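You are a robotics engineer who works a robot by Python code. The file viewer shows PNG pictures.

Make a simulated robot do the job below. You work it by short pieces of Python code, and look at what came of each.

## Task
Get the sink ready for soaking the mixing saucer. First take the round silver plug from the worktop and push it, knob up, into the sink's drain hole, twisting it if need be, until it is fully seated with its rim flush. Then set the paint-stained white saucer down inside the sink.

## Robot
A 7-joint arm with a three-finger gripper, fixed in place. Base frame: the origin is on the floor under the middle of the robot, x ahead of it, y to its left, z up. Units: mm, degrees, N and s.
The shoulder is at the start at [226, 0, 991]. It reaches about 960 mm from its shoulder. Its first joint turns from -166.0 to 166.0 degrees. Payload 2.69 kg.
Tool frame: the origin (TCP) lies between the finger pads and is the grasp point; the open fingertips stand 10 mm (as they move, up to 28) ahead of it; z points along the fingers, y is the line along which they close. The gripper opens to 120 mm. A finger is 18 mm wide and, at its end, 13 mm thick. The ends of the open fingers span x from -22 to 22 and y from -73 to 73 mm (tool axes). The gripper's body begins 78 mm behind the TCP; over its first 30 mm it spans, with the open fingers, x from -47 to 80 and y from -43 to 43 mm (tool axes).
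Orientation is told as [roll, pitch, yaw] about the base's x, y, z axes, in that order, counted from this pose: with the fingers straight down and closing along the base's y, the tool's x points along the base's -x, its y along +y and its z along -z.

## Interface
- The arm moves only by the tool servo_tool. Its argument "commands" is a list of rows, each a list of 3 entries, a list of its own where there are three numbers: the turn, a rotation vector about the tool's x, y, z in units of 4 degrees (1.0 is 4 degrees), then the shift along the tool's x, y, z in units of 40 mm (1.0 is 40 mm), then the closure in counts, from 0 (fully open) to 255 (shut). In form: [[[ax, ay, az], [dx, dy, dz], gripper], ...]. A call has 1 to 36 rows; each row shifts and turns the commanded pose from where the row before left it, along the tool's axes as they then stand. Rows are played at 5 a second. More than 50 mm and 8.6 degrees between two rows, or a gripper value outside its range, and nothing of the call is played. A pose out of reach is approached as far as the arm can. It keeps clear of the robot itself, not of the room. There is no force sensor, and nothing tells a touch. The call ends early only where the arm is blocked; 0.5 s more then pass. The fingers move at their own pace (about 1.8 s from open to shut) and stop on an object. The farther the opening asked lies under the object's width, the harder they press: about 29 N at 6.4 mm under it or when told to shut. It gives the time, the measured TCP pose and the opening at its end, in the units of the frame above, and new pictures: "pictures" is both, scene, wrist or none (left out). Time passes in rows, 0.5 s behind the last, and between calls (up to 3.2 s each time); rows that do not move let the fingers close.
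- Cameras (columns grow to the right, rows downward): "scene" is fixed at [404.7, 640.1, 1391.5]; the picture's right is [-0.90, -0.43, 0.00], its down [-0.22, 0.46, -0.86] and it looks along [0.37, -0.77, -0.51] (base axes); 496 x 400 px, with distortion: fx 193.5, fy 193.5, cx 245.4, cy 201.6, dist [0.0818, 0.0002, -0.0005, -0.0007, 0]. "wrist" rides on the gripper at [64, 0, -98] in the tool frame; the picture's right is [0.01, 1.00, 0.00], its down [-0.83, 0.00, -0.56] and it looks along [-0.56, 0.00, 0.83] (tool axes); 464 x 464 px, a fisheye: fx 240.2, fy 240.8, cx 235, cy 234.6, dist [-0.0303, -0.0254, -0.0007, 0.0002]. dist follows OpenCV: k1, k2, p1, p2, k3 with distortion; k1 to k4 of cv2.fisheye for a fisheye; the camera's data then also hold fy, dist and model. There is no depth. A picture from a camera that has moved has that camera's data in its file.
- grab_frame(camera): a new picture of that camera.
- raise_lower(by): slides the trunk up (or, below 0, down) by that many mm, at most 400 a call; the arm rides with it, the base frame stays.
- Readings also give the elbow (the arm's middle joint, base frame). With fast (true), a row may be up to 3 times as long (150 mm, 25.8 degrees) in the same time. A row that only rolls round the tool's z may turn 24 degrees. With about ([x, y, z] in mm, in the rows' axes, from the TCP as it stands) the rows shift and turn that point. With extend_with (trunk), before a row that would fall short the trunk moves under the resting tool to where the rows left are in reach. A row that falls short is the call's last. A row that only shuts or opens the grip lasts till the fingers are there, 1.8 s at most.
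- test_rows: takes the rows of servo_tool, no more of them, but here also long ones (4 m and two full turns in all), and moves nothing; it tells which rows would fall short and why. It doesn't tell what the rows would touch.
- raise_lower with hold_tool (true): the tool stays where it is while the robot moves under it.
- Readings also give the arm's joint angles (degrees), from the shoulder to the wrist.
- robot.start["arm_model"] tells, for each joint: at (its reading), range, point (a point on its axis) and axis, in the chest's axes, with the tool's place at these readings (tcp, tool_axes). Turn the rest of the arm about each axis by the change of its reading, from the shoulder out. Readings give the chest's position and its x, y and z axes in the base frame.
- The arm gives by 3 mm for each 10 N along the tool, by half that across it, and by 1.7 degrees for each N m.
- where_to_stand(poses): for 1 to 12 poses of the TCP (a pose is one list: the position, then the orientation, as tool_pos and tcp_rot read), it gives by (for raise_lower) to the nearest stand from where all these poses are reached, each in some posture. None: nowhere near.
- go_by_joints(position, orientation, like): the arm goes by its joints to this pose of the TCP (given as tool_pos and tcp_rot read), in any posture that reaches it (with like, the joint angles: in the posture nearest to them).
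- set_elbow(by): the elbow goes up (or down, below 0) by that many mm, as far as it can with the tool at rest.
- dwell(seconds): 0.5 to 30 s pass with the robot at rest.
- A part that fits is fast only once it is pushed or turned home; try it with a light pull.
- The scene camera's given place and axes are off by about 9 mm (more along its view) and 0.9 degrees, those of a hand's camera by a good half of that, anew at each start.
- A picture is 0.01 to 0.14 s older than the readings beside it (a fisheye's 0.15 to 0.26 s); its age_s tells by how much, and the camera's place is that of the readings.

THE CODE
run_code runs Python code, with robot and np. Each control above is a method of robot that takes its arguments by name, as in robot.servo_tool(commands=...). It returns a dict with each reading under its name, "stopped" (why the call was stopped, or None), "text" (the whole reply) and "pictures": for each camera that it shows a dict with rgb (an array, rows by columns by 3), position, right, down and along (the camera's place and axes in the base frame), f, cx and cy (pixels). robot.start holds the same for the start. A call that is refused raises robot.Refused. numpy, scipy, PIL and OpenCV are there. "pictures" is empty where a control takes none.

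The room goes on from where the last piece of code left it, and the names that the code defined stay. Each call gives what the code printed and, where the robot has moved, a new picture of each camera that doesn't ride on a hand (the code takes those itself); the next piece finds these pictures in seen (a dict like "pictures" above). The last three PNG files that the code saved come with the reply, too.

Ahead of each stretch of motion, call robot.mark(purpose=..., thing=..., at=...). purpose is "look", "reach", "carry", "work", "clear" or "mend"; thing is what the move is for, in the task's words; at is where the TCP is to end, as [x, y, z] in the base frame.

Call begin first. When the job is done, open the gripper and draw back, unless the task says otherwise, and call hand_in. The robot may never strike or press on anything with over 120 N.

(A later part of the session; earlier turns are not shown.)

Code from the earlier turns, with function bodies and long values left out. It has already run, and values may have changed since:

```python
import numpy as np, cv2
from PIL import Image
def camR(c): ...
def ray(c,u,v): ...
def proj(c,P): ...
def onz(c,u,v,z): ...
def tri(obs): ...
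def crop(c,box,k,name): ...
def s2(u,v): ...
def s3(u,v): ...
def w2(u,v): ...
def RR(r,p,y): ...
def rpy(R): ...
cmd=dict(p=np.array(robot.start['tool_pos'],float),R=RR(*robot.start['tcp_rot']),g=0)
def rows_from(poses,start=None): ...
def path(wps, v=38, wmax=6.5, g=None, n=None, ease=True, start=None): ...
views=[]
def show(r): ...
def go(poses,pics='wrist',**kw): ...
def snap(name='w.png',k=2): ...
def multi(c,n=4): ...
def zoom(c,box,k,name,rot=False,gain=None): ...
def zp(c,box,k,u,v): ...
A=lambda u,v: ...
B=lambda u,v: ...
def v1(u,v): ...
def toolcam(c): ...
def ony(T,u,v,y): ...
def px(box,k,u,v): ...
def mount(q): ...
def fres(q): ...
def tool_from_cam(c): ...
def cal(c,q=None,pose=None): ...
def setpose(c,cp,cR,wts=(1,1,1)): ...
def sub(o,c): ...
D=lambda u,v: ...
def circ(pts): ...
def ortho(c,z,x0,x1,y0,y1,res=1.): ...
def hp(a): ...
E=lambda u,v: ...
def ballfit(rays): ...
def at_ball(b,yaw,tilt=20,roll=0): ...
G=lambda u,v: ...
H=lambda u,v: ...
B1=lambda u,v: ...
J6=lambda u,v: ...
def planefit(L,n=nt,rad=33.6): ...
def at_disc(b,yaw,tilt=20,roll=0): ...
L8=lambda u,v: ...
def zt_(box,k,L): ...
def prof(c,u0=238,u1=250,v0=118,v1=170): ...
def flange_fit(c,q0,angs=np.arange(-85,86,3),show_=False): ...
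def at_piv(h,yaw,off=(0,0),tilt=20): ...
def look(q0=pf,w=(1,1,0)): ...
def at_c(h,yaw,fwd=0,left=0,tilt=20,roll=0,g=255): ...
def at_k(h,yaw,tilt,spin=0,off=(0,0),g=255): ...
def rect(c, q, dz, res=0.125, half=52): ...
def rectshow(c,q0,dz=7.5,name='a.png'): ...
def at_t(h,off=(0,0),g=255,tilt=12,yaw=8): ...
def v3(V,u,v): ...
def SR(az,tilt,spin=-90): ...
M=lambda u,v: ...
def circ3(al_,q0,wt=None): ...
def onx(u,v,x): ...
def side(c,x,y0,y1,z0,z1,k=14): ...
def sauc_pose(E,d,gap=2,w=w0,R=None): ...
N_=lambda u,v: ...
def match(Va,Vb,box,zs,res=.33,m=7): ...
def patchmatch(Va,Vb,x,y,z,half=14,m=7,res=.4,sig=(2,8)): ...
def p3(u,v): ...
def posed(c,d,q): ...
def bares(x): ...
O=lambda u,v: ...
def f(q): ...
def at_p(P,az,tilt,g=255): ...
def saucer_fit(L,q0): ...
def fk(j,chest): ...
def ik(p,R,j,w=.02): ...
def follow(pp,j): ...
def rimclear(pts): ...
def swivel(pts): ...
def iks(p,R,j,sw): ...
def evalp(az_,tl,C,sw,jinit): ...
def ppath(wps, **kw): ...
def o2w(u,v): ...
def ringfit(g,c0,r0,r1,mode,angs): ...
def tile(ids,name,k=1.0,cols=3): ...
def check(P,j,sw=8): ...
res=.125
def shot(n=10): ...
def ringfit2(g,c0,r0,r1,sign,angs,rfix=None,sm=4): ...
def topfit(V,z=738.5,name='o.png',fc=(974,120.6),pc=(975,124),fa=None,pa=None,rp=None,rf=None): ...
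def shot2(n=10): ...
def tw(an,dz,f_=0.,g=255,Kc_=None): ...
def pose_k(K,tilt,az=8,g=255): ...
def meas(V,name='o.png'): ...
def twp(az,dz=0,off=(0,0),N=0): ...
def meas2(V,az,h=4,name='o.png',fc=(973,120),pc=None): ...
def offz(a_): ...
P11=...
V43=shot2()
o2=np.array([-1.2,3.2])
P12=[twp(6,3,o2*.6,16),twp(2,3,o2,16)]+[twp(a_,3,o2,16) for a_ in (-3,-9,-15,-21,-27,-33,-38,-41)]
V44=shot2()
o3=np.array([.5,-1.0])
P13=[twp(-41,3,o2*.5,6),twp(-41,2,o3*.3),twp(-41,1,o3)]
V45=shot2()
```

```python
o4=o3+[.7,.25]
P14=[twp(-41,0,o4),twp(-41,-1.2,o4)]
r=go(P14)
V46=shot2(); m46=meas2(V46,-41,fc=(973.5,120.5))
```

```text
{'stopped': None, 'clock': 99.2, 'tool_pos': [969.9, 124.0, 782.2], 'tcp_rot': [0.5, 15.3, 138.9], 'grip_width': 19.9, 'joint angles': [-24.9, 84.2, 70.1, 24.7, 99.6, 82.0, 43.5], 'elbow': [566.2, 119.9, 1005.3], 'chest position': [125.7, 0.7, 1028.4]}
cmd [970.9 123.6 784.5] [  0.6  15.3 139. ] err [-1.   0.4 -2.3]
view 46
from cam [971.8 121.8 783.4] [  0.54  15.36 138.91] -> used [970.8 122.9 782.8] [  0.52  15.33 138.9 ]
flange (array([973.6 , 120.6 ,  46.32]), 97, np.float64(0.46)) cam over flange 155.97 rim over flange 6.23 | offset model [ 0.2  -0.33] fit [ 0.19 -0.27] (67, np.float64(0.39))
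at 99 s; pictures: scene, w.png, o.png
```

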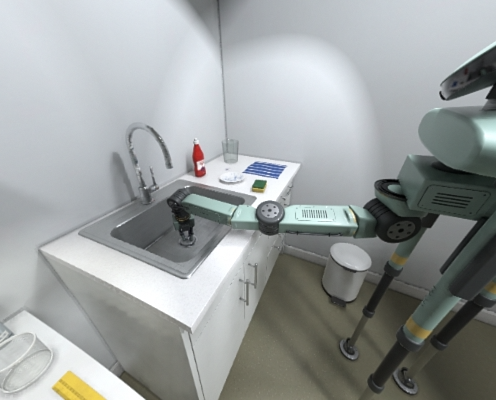

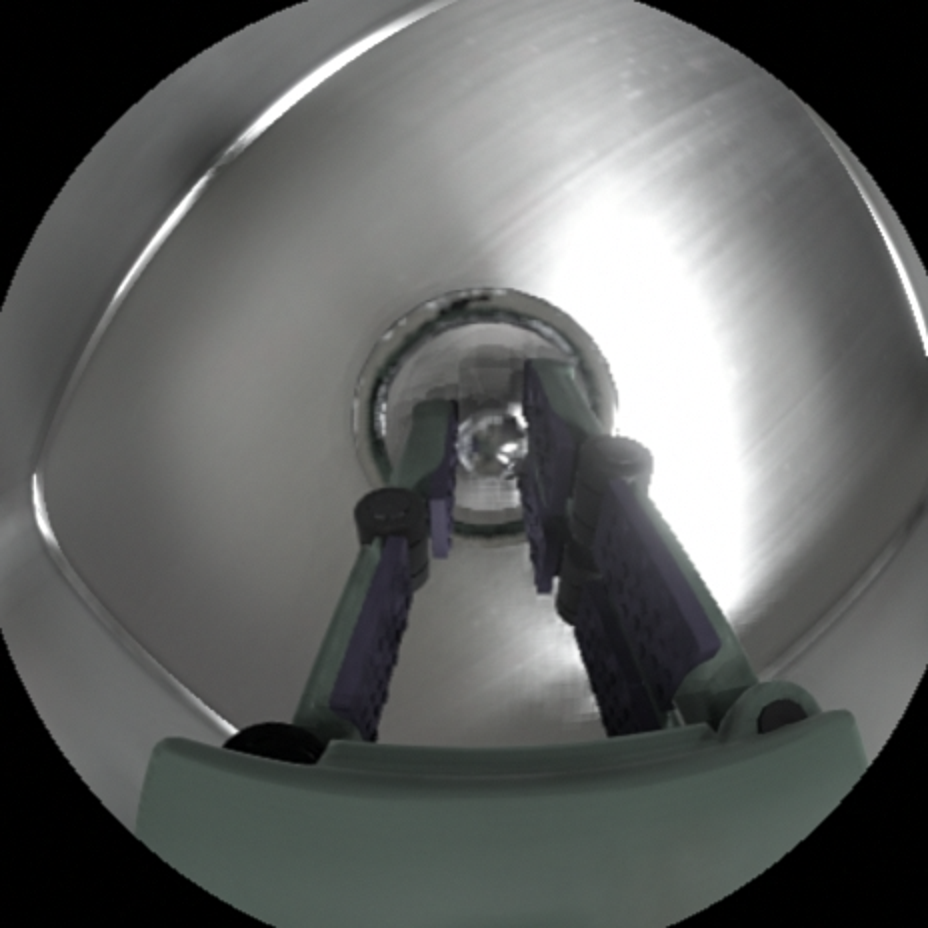

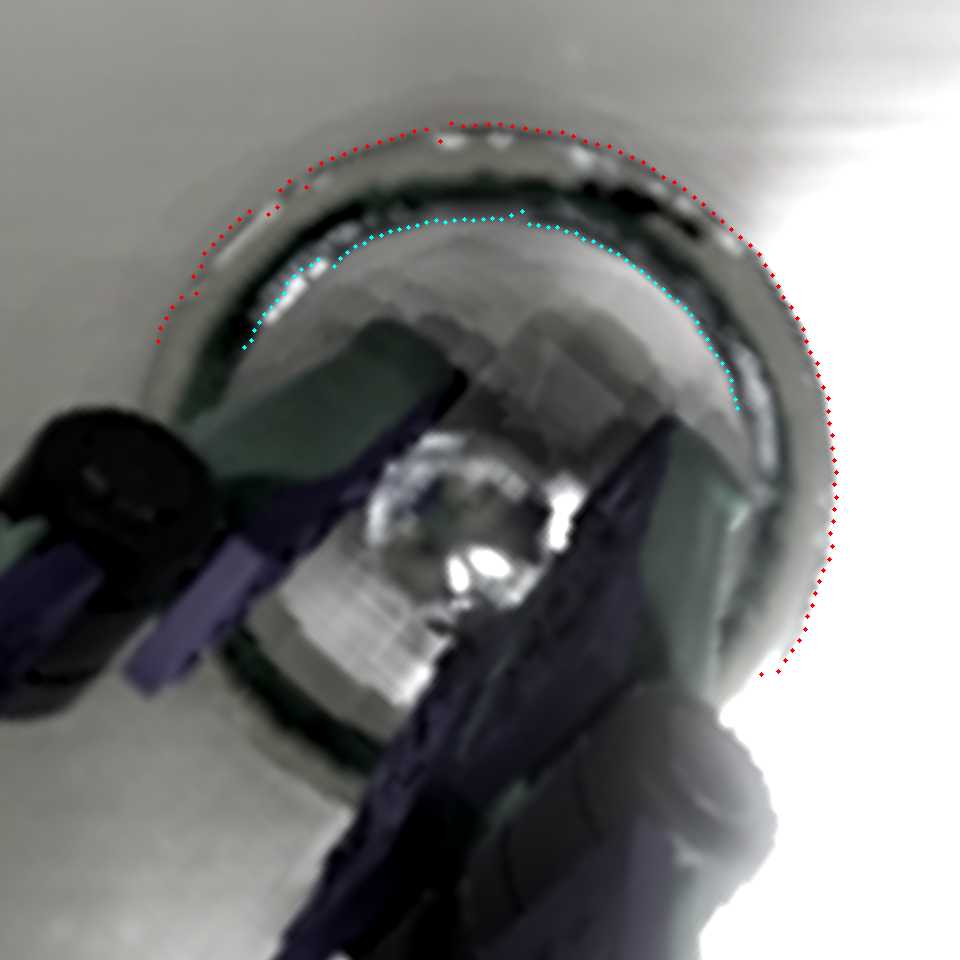

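```python
o5=o4+[-.2,.3]
P15=[twp(-41,.3,o5),twp(-41,1.3,o5)]+[twp(-41,1.3,o5,N_) for N_ in (10,24,40,54,64,66,66)]
robot.mark(purpose='work',thing='round silver plug',at=[float(v) for v in twp(-41,3,o5)[0]])
r=go(P15)
V47=shot2(); m47=meas2(V47,-41,fc=(973.5,120.5))
```

```text
{'stopped': None, 'clock': 101.1, 'tool_pos': [970.6, 124.2, 778.9], 'tcp_rot': [0.8, 14.9, 138.9], 'grip_width': 19.9, 'joint angles': [-21.8, 84.9, 70.0, 18.2, 99.3, 81.5, 46.7], 'elbow': [569.4, 104.4, 1008.4], 'chest position': [123.6, -1.0, 1029.0]}
cmd [973.2 121.7 762.9] [  0.6  15.3 139. ] err [-2.6  2.5 16. ]
view 47
from cam [971.1 123.2 779.4] [  0.67  14.85 138.84] -> used [970.8 123.7 779.2] [  0.74  14.87 138.87]
flange (array([973.89, 120.38,  45.89]), 97, np.float64(0.24)) cam over flange 153.42 rim over flange 4.01 | offset model [-0.08  0.6 ] fit [0.22 0.94] (67, np.float64(0.7))
at 101 s; pictures: scene, w.png, o.png
```

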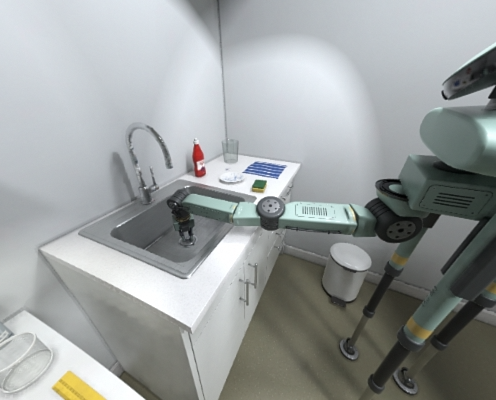

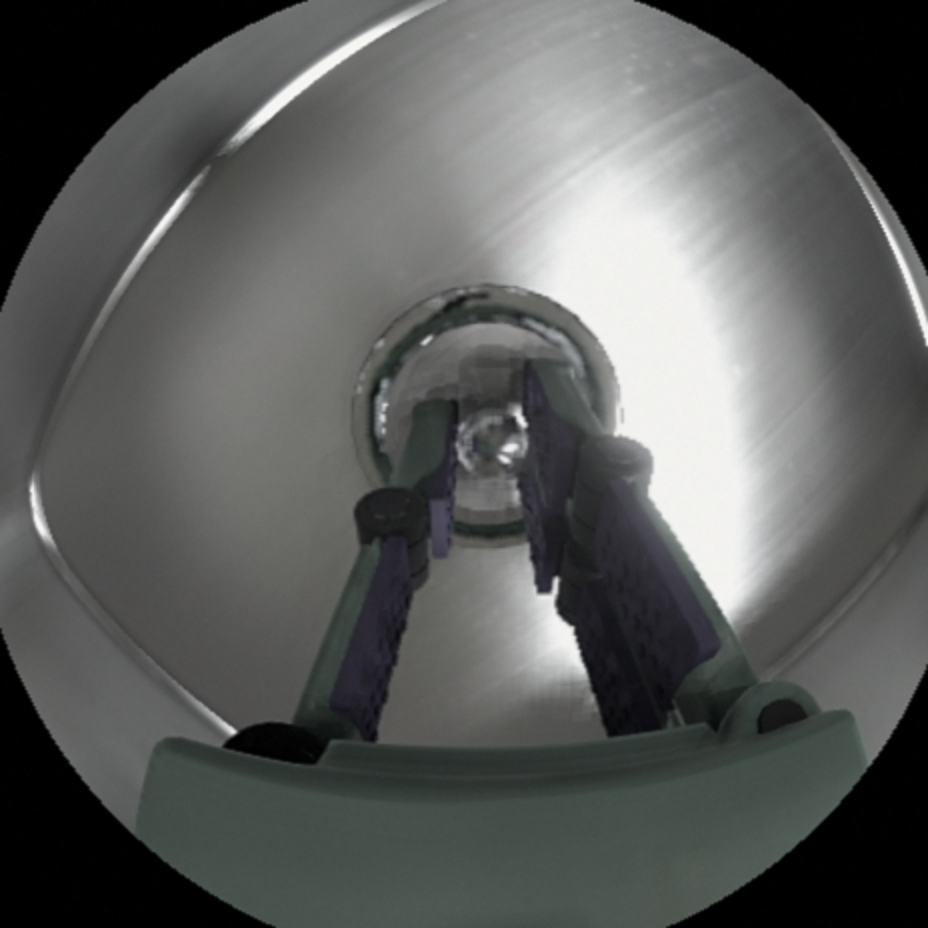

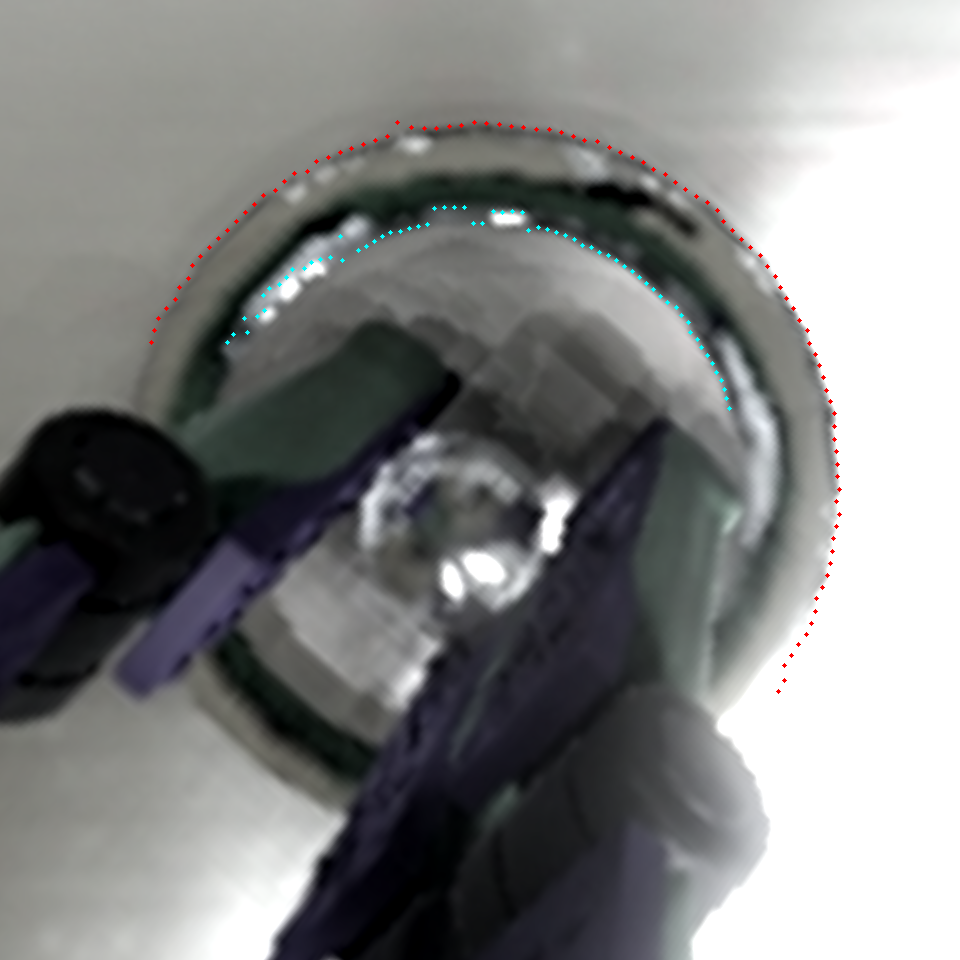

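```python
o6=o5+[0,-.2]
P16=[twp(-41,1.3,o6,N_) for N_ in (52,34,18,8,4)]
pl,Rr,_=P16[-1]
P16+=[(pl,Rr,165)]
P16+=[(pl+[0,0,4],Rr,165),(pl+[-1,0,13],Rr,165),(pl+[-4,0,26],SR(-37,17,-180),165),(pl+[-8,-1,38],SR(-32,19,-180),165)]
t=robot.test_rows(commands=rows_from(P16)); print(t['text'])
robot.mark(purpose='clear',thing='round silver plug',at=[float(v) for v in P16[-1][0]])
r=go(P16)
V48=shot()
g=ortho(V48,738.5,915,1035,60,180,.125).mean(2)
F,Pl=topfit(V48,fc=(973.5,120.5),pc=(973.3,120.8),fa=np.r_[np.arange(-110,50,2),np.arange(120,175,2)],pa=np.r_[np.arange(-130,50,2),np.arange(105,185,2)])
print(V48['position'])
```

```text
every row is in reach
{'stopped': None, 'clock': 104.0, 'tool_pos': [962.7, 123.4, 817.8], 'tcp_rot': [0.0, 19.2, 148.1], 'grip_width': 42.2, 'joint angles': [-34.6, 80.4, 65.7, 45.9, 106.0, 82.8, 24.6], 'elbow': [540.3, 175.9, 991.6], 'chest position': [126.7, -0.2, 1038.5]}
cmd [962.9 122.6 818.8] [  0.  19. 148.] err [-0.2  0.8 -1. ]
view 48
from cam [962.2 123.4 817.2] [  0.25  19.07 148.11] -> used [962.6 123.1 817.9] [8.0000e-02 1.9090e+01 1.4807e+02]
flange (array([973.75, 121.8 ,  45.94]), 107, np.float64(0.52)) plug (array([972.34, 120.26,  34.44]), 130, np.float64(0.42)) off [-1.41 -1.54]
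[994.86507251 110.81968667 933.1957157 ]
at 104 s; pictures: scene, w.png, o.png
```

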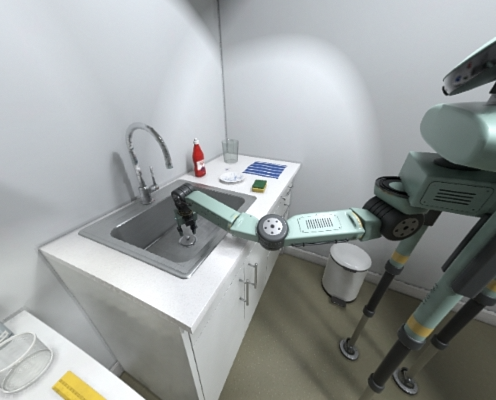

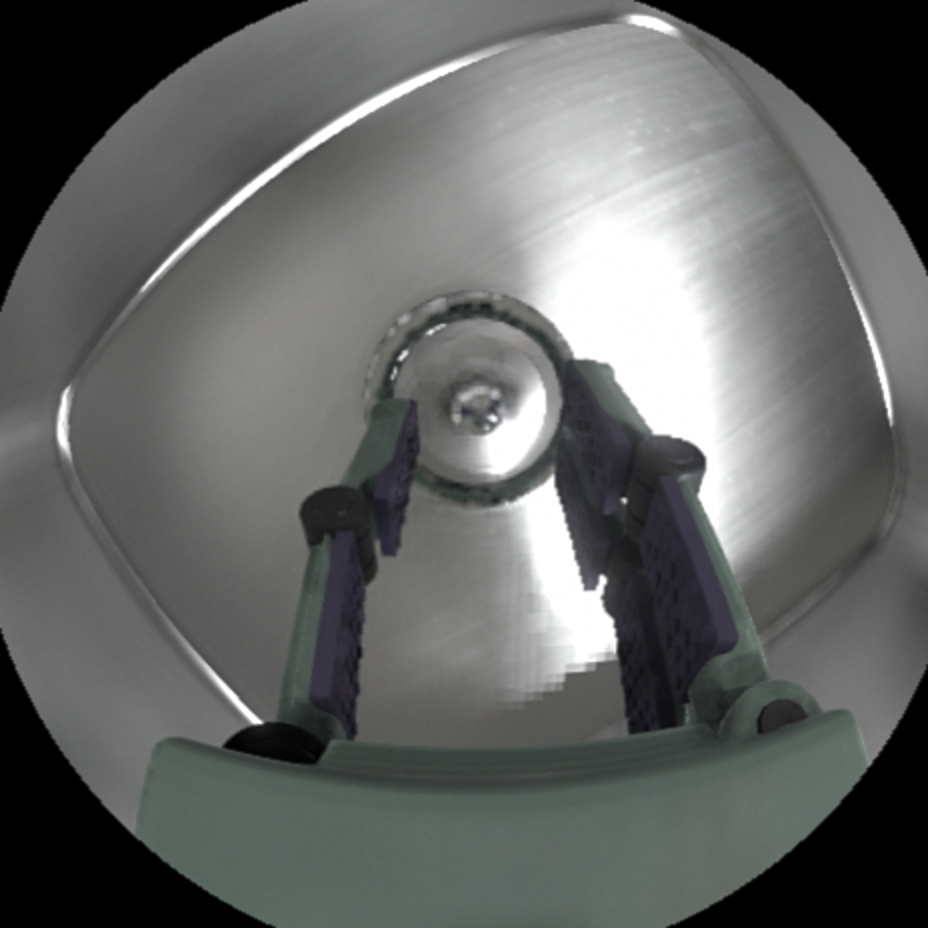

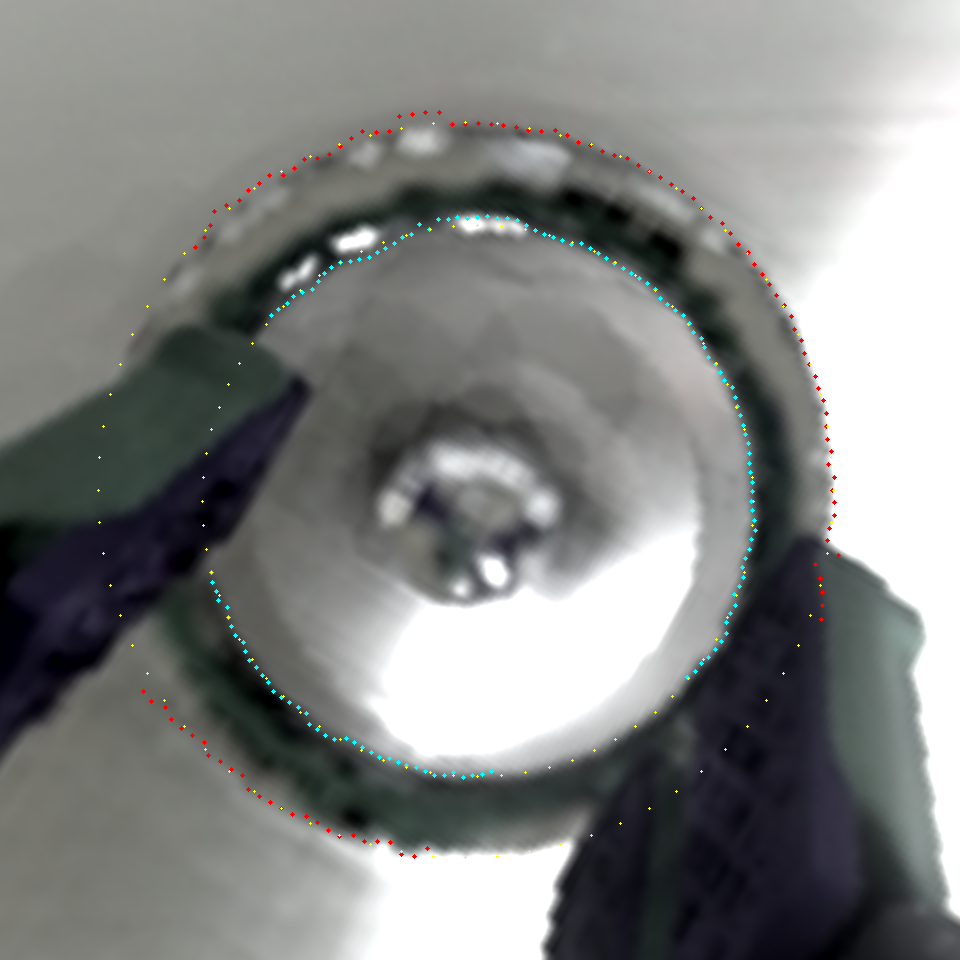

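```python
views[48]['avg']=multi('wrist',24); V48=cal(views[48])
def polar(V,z,c0,name,r0=26,r1=52):
    g=ortho(V,z,915,1035,60,180,.125)
    an=np.radians(np.arange(-180,180,.3)); rr=np.arange(r0,r1,.05)
    X=c0[0]+rr[:,None]*np.cos(an); Y=c0[1]+rr[:,None]*np.sin(an)
    im=cv2.remap(g,((180-Y)/res).astype(np.float32),((1035-X)/res).astype(np.float32),cv2.INTER_LINEAR)
    im=np.clip((im-30)*1.6,0,255).astype(np.uint8).copy()
    for R_ in (34.6,46): im[int((R_-r0)/.05),::6]=(255,0,0)
    return im
Image.fromarray(np.vstack([polar(V48,738.5,(973.5,121.5),''),polar(V47,738.5,(973.89,120.38),'')])).save('z.png')
g=ortho(V48,738.5,915,1035,60,180,.125).mean(2)
for fa in (np.arange(-96,48,2),np.r_[np.arange(-96,0,2),np.arange(124,196,2)],np.r_[np.arange(-96,48,2),np.arange(124,196,2)]):
    for rf in (None,46.0): print(ringfit2(g,(973.6,121.6),44.3,47.7,1,fa,rf)[:3])
g=ortho(V48,742.5,915,1035,60,180,.125).mean(2)
print(ringfit2(g,(972.8,120.1),32,36,-1,np.r_[np.arange(-130,-10,2),np.arange(105,215,2)])[:3])
```

```text
(array([973.73, 121.8 ,  45.95]), 72, np.float64(0.41))
(array([973.68, 121.83,  46.  ]), 72, np.float64(0.41))
(array([973.81, 121.79,  45.88]), 84, np.float64(0.34))
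(array([973.87, 121.94,  46.  ]), 84, np.float64(0.37))
(array([973.85, 121.85,  45.91]), 108, np.float64(0.46))
(array([973.83, 121.89,  46.  ]), 108, np.float64(0.46))
(array([972.82, 120.12,  33.74]), 115, np.float64(0.29))
at 104 s; pictures: z.png
```

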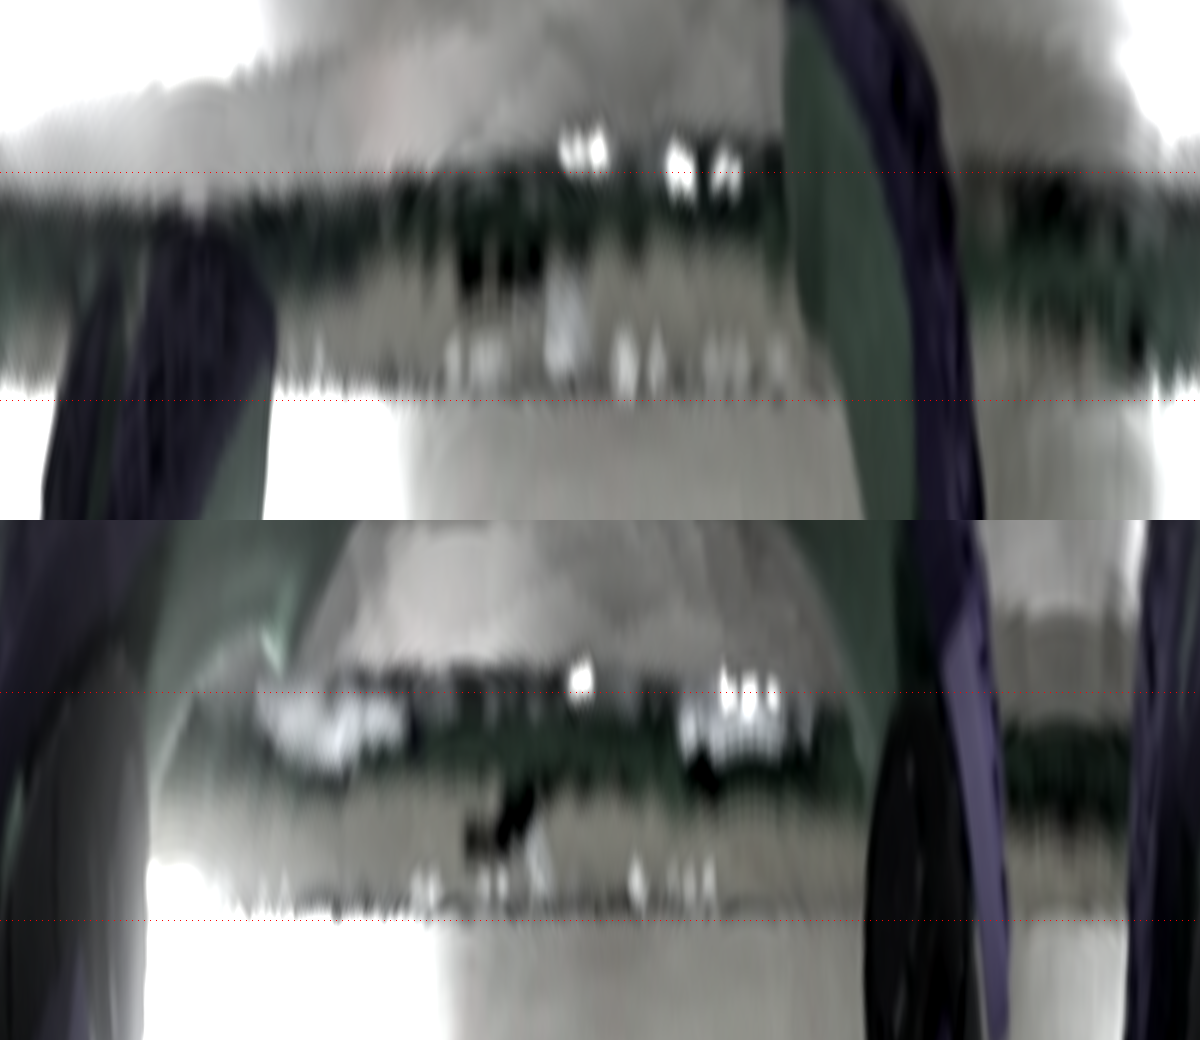

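```python
o7=np.array([.85,-.4])
pg2,Rg2,_=twp(-32,0,o7)
P17=path([(pg2+[-1,0,13],SR(-32,16,-180)),(pg2,Rg2)],v=12,wmax=3,g=170)+[(pg2,Rg2,255)]
robot.mark(purpose='mend',thing='round silver plug',at=[float(v) for v in pg2])
r=go(P17)
V49=shot2(16); m49=meas2(V49,-32,fc=(973.5,120.8)); 
def meas3(V,az,name='o2.png',h=4.0):
    fa=np.arange(-76,118,2)+az-8; pa=np.arange(-24,110,2)+az-8
    g=ortho(V,738.5,915,1035,60,180,.125).mean(2)
    F=min((ringfit2(g,(973.5+dx,120.8+dy),44.3,47.7,1,fa) for dx in(-1.5,0,1.5) for dy in (-1.5,0,1.5)),key=lambda f_:f_[2]+abs(f_[0][2]-46)*.3+(len(fa)-f_[1])*.02)
    cz=V['position']; sc_=46.0/F[0][2]; zf=cz[2]-(cz[2]-738.5)*sc_; Fc=cz[:2]+(F[0][:2]-cz[:2])*sc_
    g=ortho(V,zf+h,915,1035,60,180,.125).mean(2)
    for nm,an in (('front',np.arange(-24,40,2)+az-8),('all',np.r_[np.arange(-24,60,2),np.arange(176,200,2)]+az-8),('all+left',np.r_[np.arange(-24,110,2),np.arange(176,200,2)]+az-8)):
        Pp=ringfit2(g,Fc,32.3,35.5,-1,an,33.8); print(nm,(Pp[0][:2]-Fc).round(2),Pp[1:3])
    Image.fromarray(polar(V,zf+h,Fc,'')).save(name)
meas3(V49,-32)
```

```text
{'stopped': None, 'clock': 106.9, 'tool_pos': [968.6, 122.8, 783.2], 'tcp_rot': [0.7, 15.6, 148.3], 'grip_width': 20.3, 'joint angles': [-28.2, 81.0, 67.1, 33.4, 106.0, 81.5, 29.8], 'elbow': [556.0, 140.4, 994.0], 'chest position': [126.4, -0.3, 1038.6]}
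cmd [970.  123.3 783.3] [  0.6  15.3 148. ] err [-1.4 -0.5 -0.1]
view 49
from cam [970.6 121.8 782.8] [  0.55  15.41 148.15] -> used [969.6 122.3 783. ] [  0.62  15.5  148.22]
flange (array([973.4 , 120.48,  45.95]), 97, np.float64(0.17)) cam over flange 157.52 rim over flange 7.68 | offset model [-0.09 -0.54] fit [-0.09 -0.58] (67, np.float64(0.69))
front [-0.03 -0.57] (32, np.float64(0.16))
all [-0.09 -0.52] (54, np.float64(0.37))
all+left [-0.08 -0.5 ] (78, np.float64(0.59))
at 107 s; pictures: scene, w.png, o.png, o2.png
```

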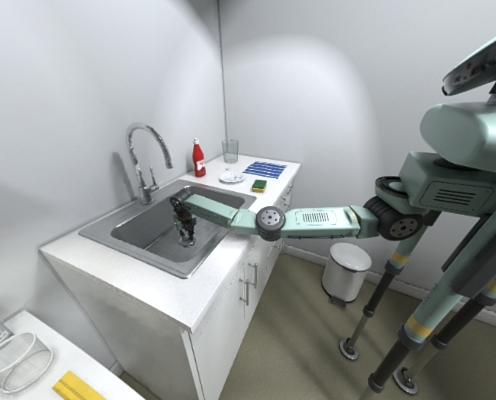

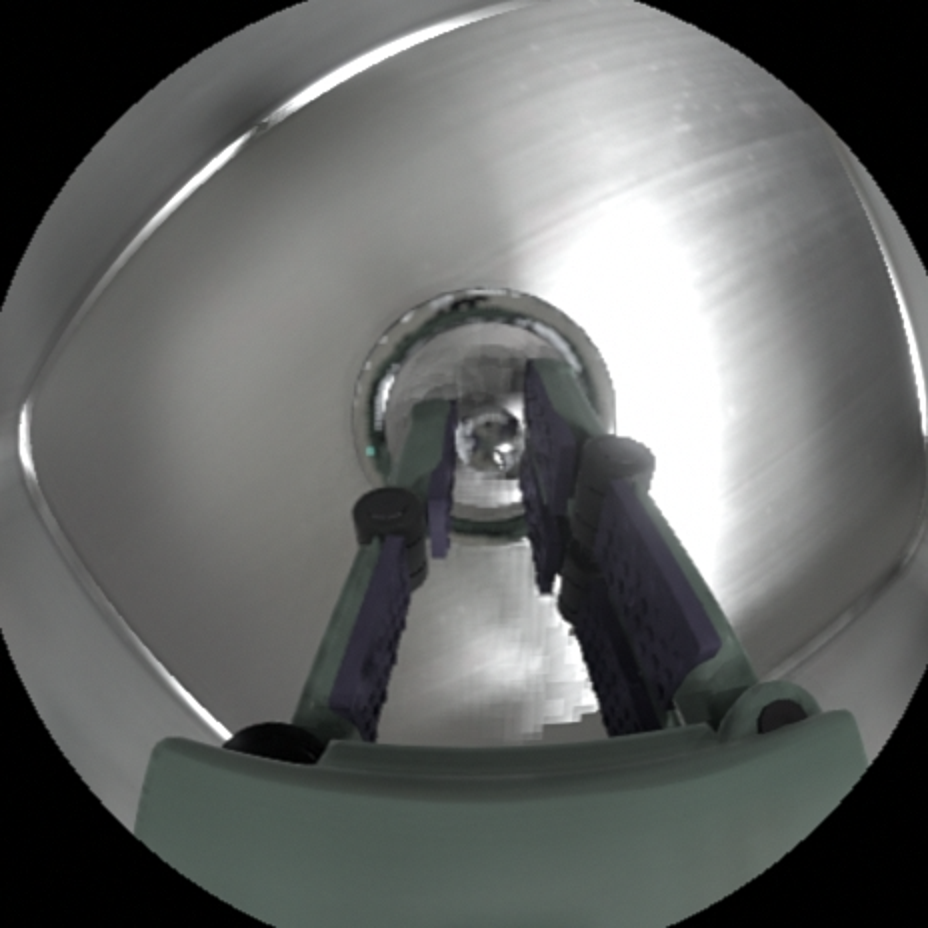

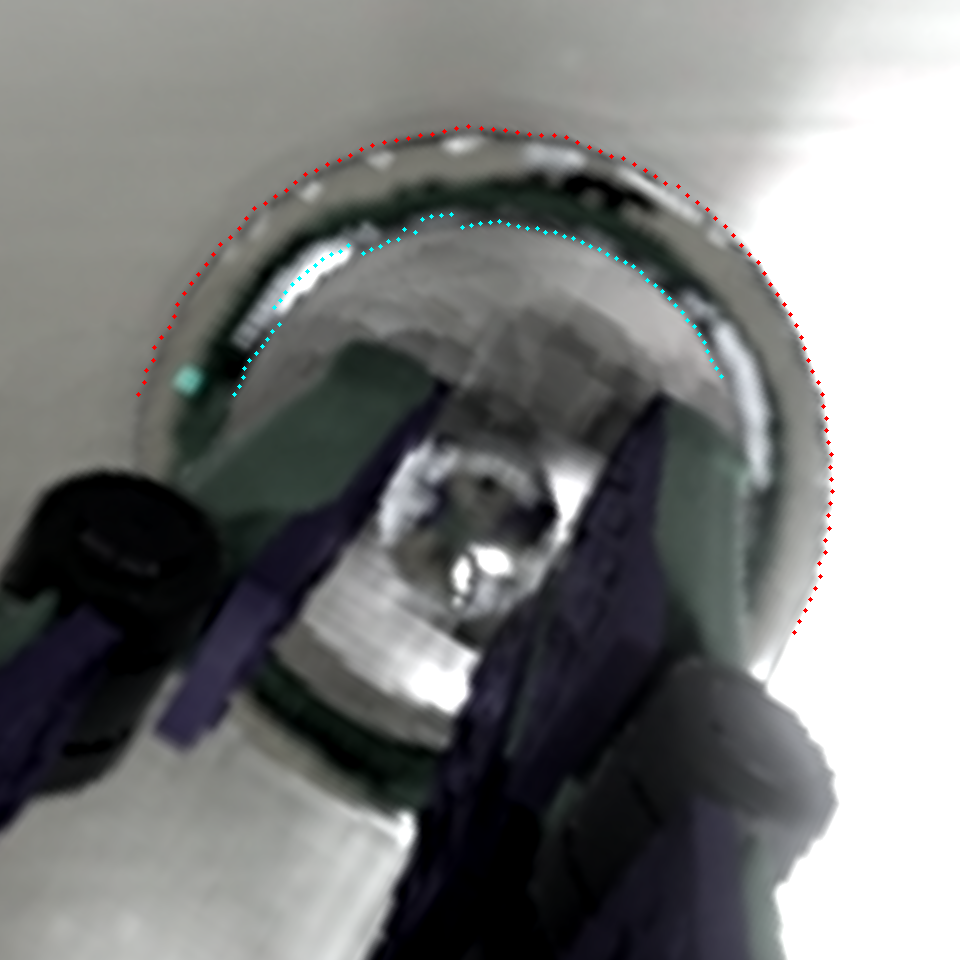

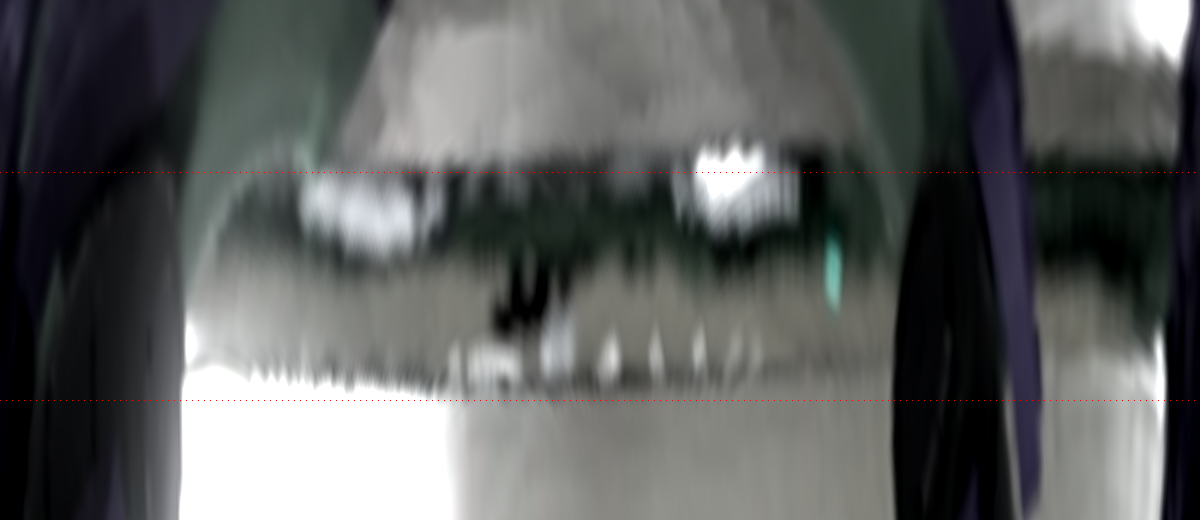

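```python
o8=o7+[.1,.5]
P18=[twp(-32,0,o8)]+[twp(-32,0,o8,N_) for N_ in (10,22,32,32,22,10,3,1)]
robot.mark(purpose='work',thing='round silver plug',at=[float(v) for v in P18[0][0]])
r=go(P18)
V50=shot2(16); meas3(V50,-32); m50=meas2(V50,-32,fc=(973.5,120.8))
```

```text
{'stopped': None, 'clock': 109.1, 'tool_pos': [970.4, 124.3, 782.2], 'tcp_rot': [0.7, 15.5, 148.3], 'grip_width': 20.3, 'joint angles': [-27.8, 81.2, 67.1, 32.3, 105.8, 81.3, 30.4], 'elbow': [558.6, 138.6, 995.5], 'chest position': [126.6, -0.3, 1038.5]}
cmd [970.2 123.8 783. ] [  0.6  15.3 148. ] err [ 0.2  0.5 -0.8]
view 50
from cam [971.7 123.6 783.2] [  0.71  15.28 148.16] -> used [971.  123.9 782.7] [  0.7   15.39 148.23]
front [0.67 1.03] (32, np.float64(0.34))
all [0.45 0.98] (54, np.float64(0.31))
all+left [0.95 1.6 ] (79, np.float64(0.58))
flange (array([973.51, 120.65,  46.27]), 97, np.float64(0.32)) cam over flange 156.03 rim over flange 6.28 | offset model [0.89 1.01] fit [1.13 1.76] (67, np.float64(0.74))
at 109 s; pictures: scene, w.png, o2.png, o.png
```

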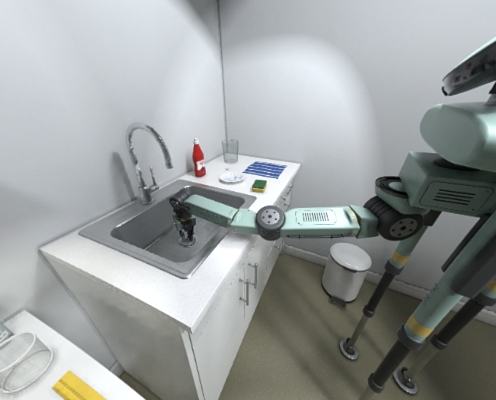

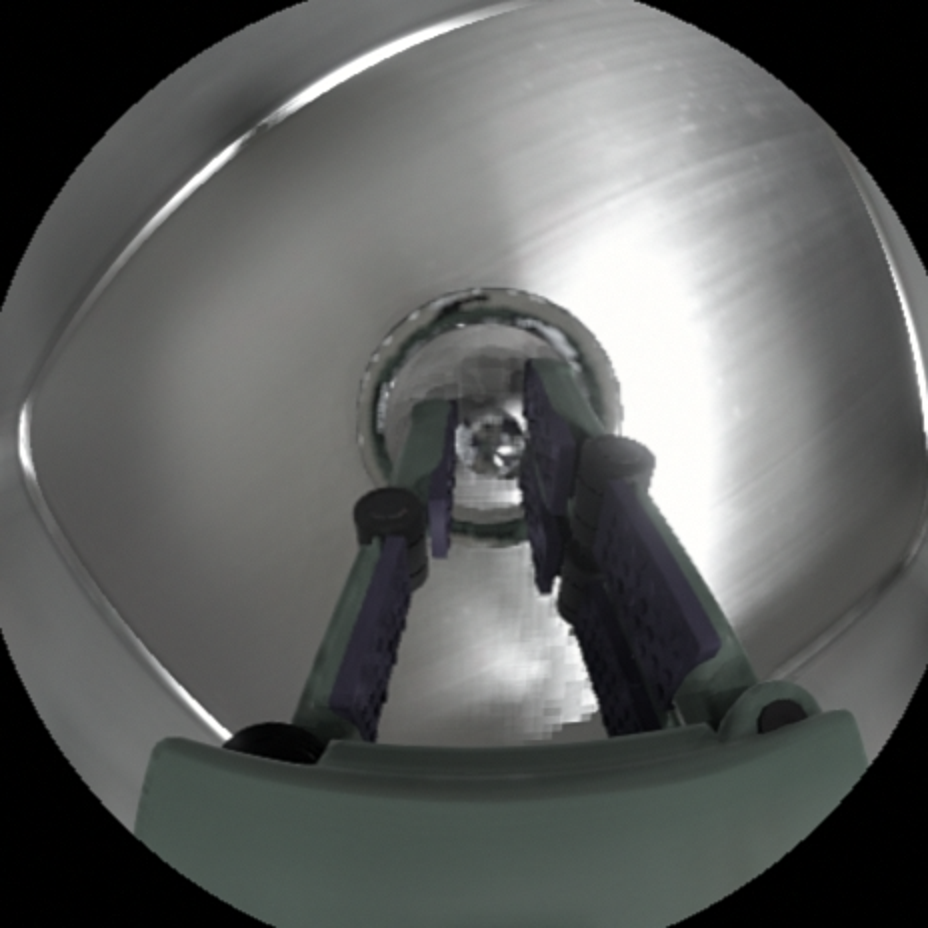

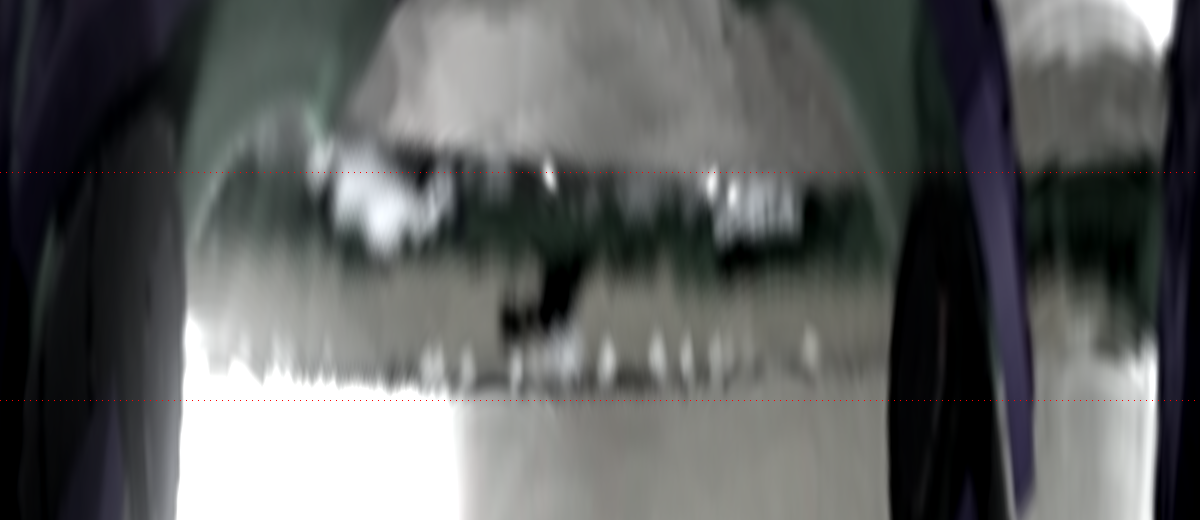

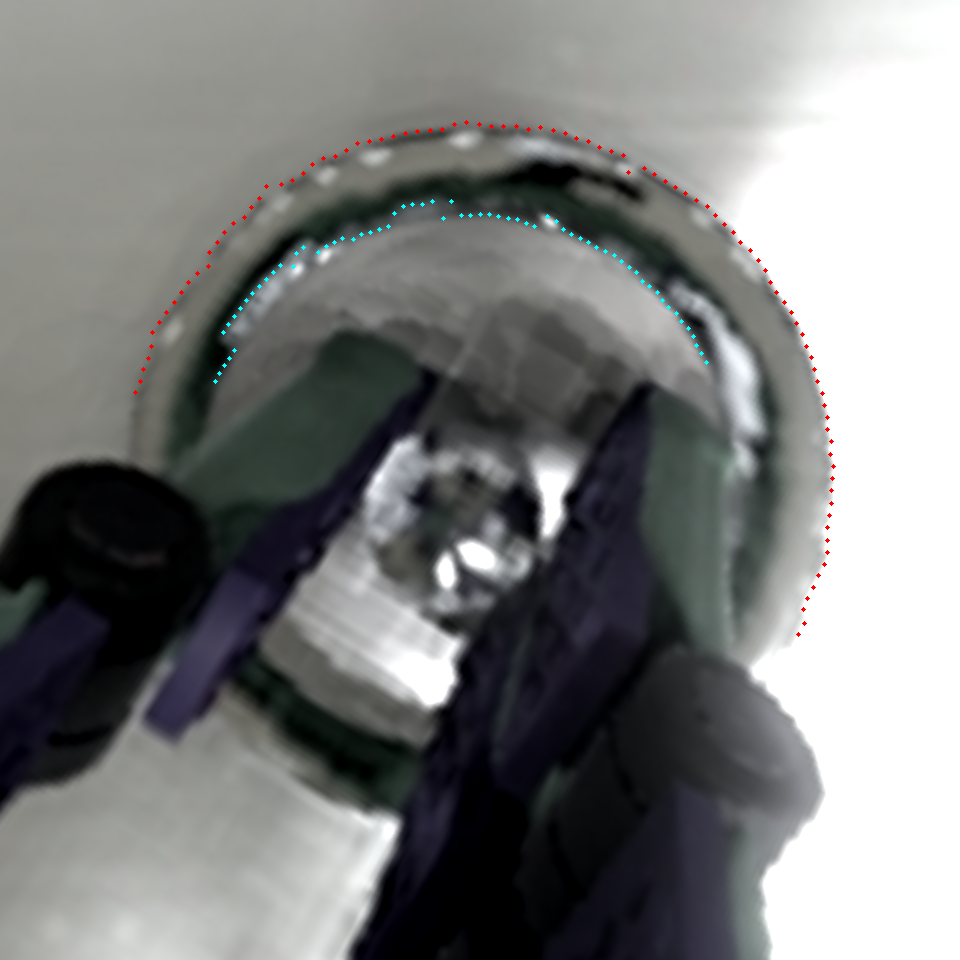

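```python
pl,Rr=cmd['p'].copy(),cmd['R']
P19=[(pl,Rr,172),(pl+[0,0,4],Rr,165),(pl+[-1,0,13],SR(-31,16,-180),165),(pl+[-4,-1,25],SR(-27,17.5,-180),165),(pl+[-9,-3,37],SR(-21,19.5,-180),165)]
robot.mark(purpose='clear',thing='round silver plug',at=[float(v) for v in P19[-1][0]])
r=go(P19)
V51=shot(20)
F,Pl=topfit(V51,fc=(973.7,121.3),pc=(973.3,121),fa=np.r_[np.arange(-86,56,2),np.arange(134,206,2)],pa=np.r_[np.arange(-120,60,2),np.arange(115,220,2)])
g=ortho(V51,742.5,915,1035,60,180,.125).mean(2)
Pp=ringfit2(g,Pl[0][:2],32,36,-1,np.r_[np.arange(-120,0,2),np.arange(115,220,2)]); print(Pp[:3],'true offset',(Pp[0]-F[0])[:2])
print(V51['position'])
```

```text
{'stopped': None, 'clock': 111.0, 'tool_pos': [962.7, 119.8, 819.3], 'tcp_rot': [0.1, 19.6, 159.0], 'grip_width': 42.2, 'joint angles': [-36.5, 79.9, 67.6, 51.8, 108.7, 81.6, 9.8], 'elbow': [533.2, 188.2, 990.9], 'chest position': [126.6, -0.3, 1038.5]}
cmd [961.2 120.8 820. ] [ -0.   19.5 159. ] err [ 1.5 -1.  -0.7]
view 51
from cam [961.3 120.3 819.8] [1.3000e-01 1.9470e+01 1.5911e+02] -> used [961.7 120.3 819.7] [8.0000e-02 1.9520e+01 1.5904e+02]
flange (array([974.48, 119.27,  45.94]), 107, np.float64(0.5)) plug (array([974.47, 120.8 ,  34.59]), 143, np.float64(0.46)) off [-0.01  1.53]
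(array([974.87, 120.69,  33.92]), 113, np.float64(0.34)) true offset [0.39 1.42]
[994.94975586 114.63075673 935.20815527]
at 111 s; pictures: scene, w.png, o.png
```

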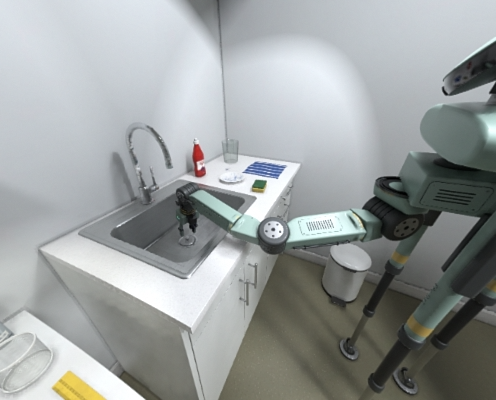

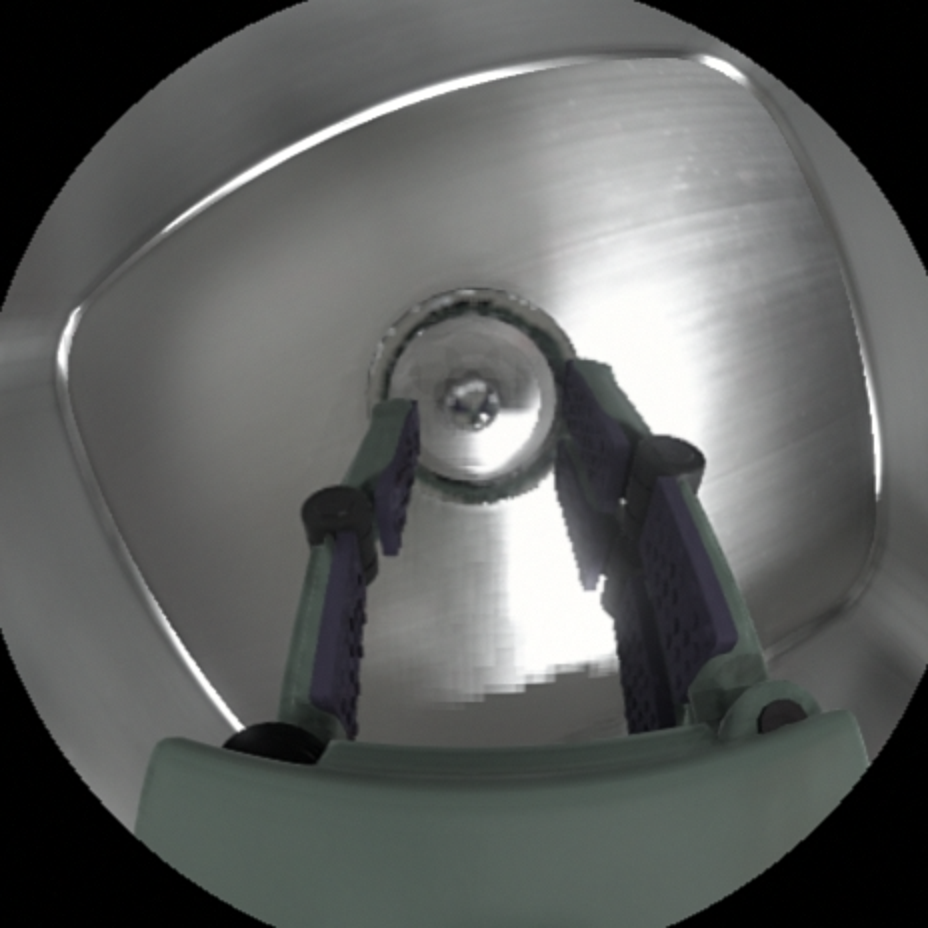

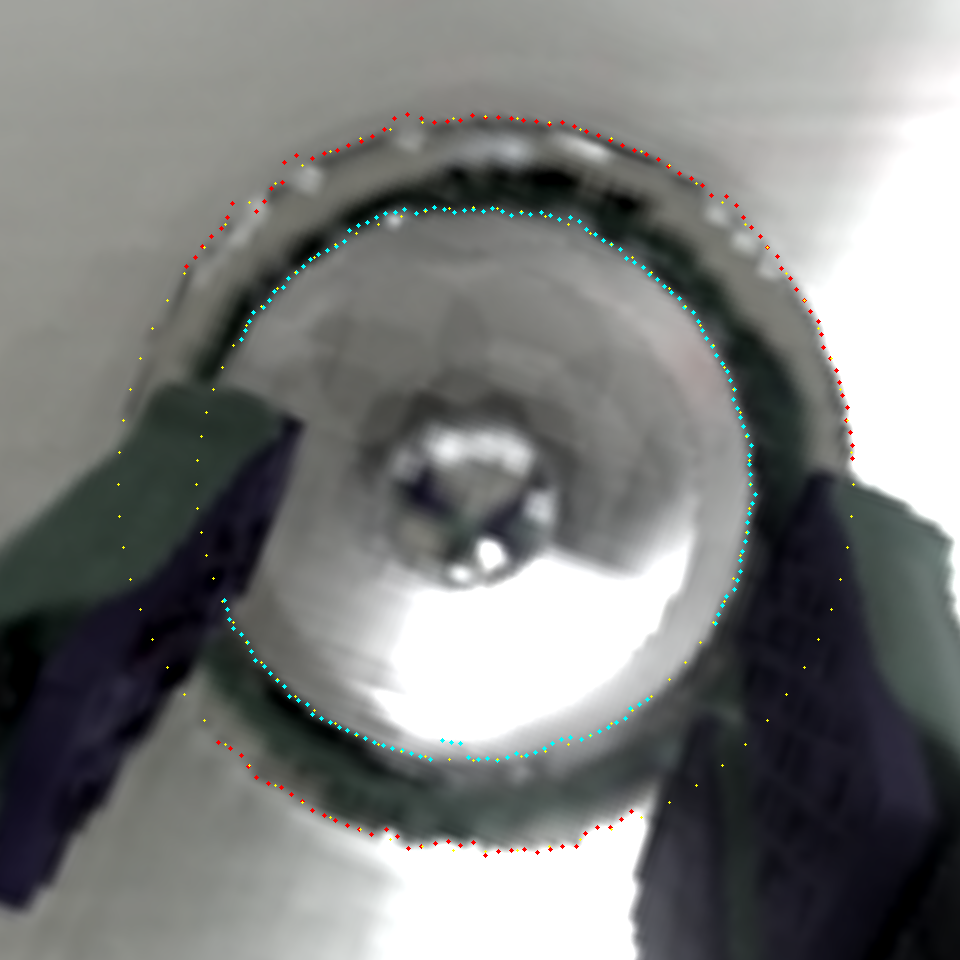

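```python
o9=np.array([.7,-.1])
pg3,Rg3,_=twp(-21,0,o9)
P20=path([(pg3+[-1,0,13],SR(-21,16,-180)),(pg3,Rg3)],v=12,wmax=3,g=178)+[(pg3,Rg3,255)]
robot.mark(purpose='mend',thing='round silver plug',at=[float(v) for v in pg3])
r=go(P20)
V52=shot2(16); meas3(V52,-21); m52=meas2(V52,-21,fc=(973.5,120.8))
```

```text
{'stopped': None, 'clock': 113.5, 'tool_pos': [970.0, 123.1, 782.1], 'tcp_rot': [0.7, 15.3, 159.0], 'grip_width': 20.0, 'joint angles': [-30.0, 80.4, 68.7, 38.4, 107.9, 80.7, 15.7], 'elbow': [549.7, 152.7, 992.2], 'chest position': [126.5, -0.3, 1038.6]}
cmd [969.4 122.7 783.3] [  0.6  15.3 159. ] err [ 0.6  0.4 -1.2]
view 52
from cam [969.8 122.2 781.9] [  0.85  15.26 159.04] -> used [969.9 122.7 782. ] [  0.78  15.28 159.02]
front [0.1  0.32] (32, np.float64(0.14))
all [0.06 0.36] (54, np.float64(0.2))
all+left [0.13 0.6 ] (79, np.float64(0.54))
flange (array([973.42, 120.39,  45.89]), 97, np.float64(0.25)) cam over flange 156.54 rim over flange 6.87 | offset model [0.45 0.61] fit [0.1  0.62] (67, np.float64(0.62))
at 114 s; pictures: scene, w.png, o2.png, o.png
```

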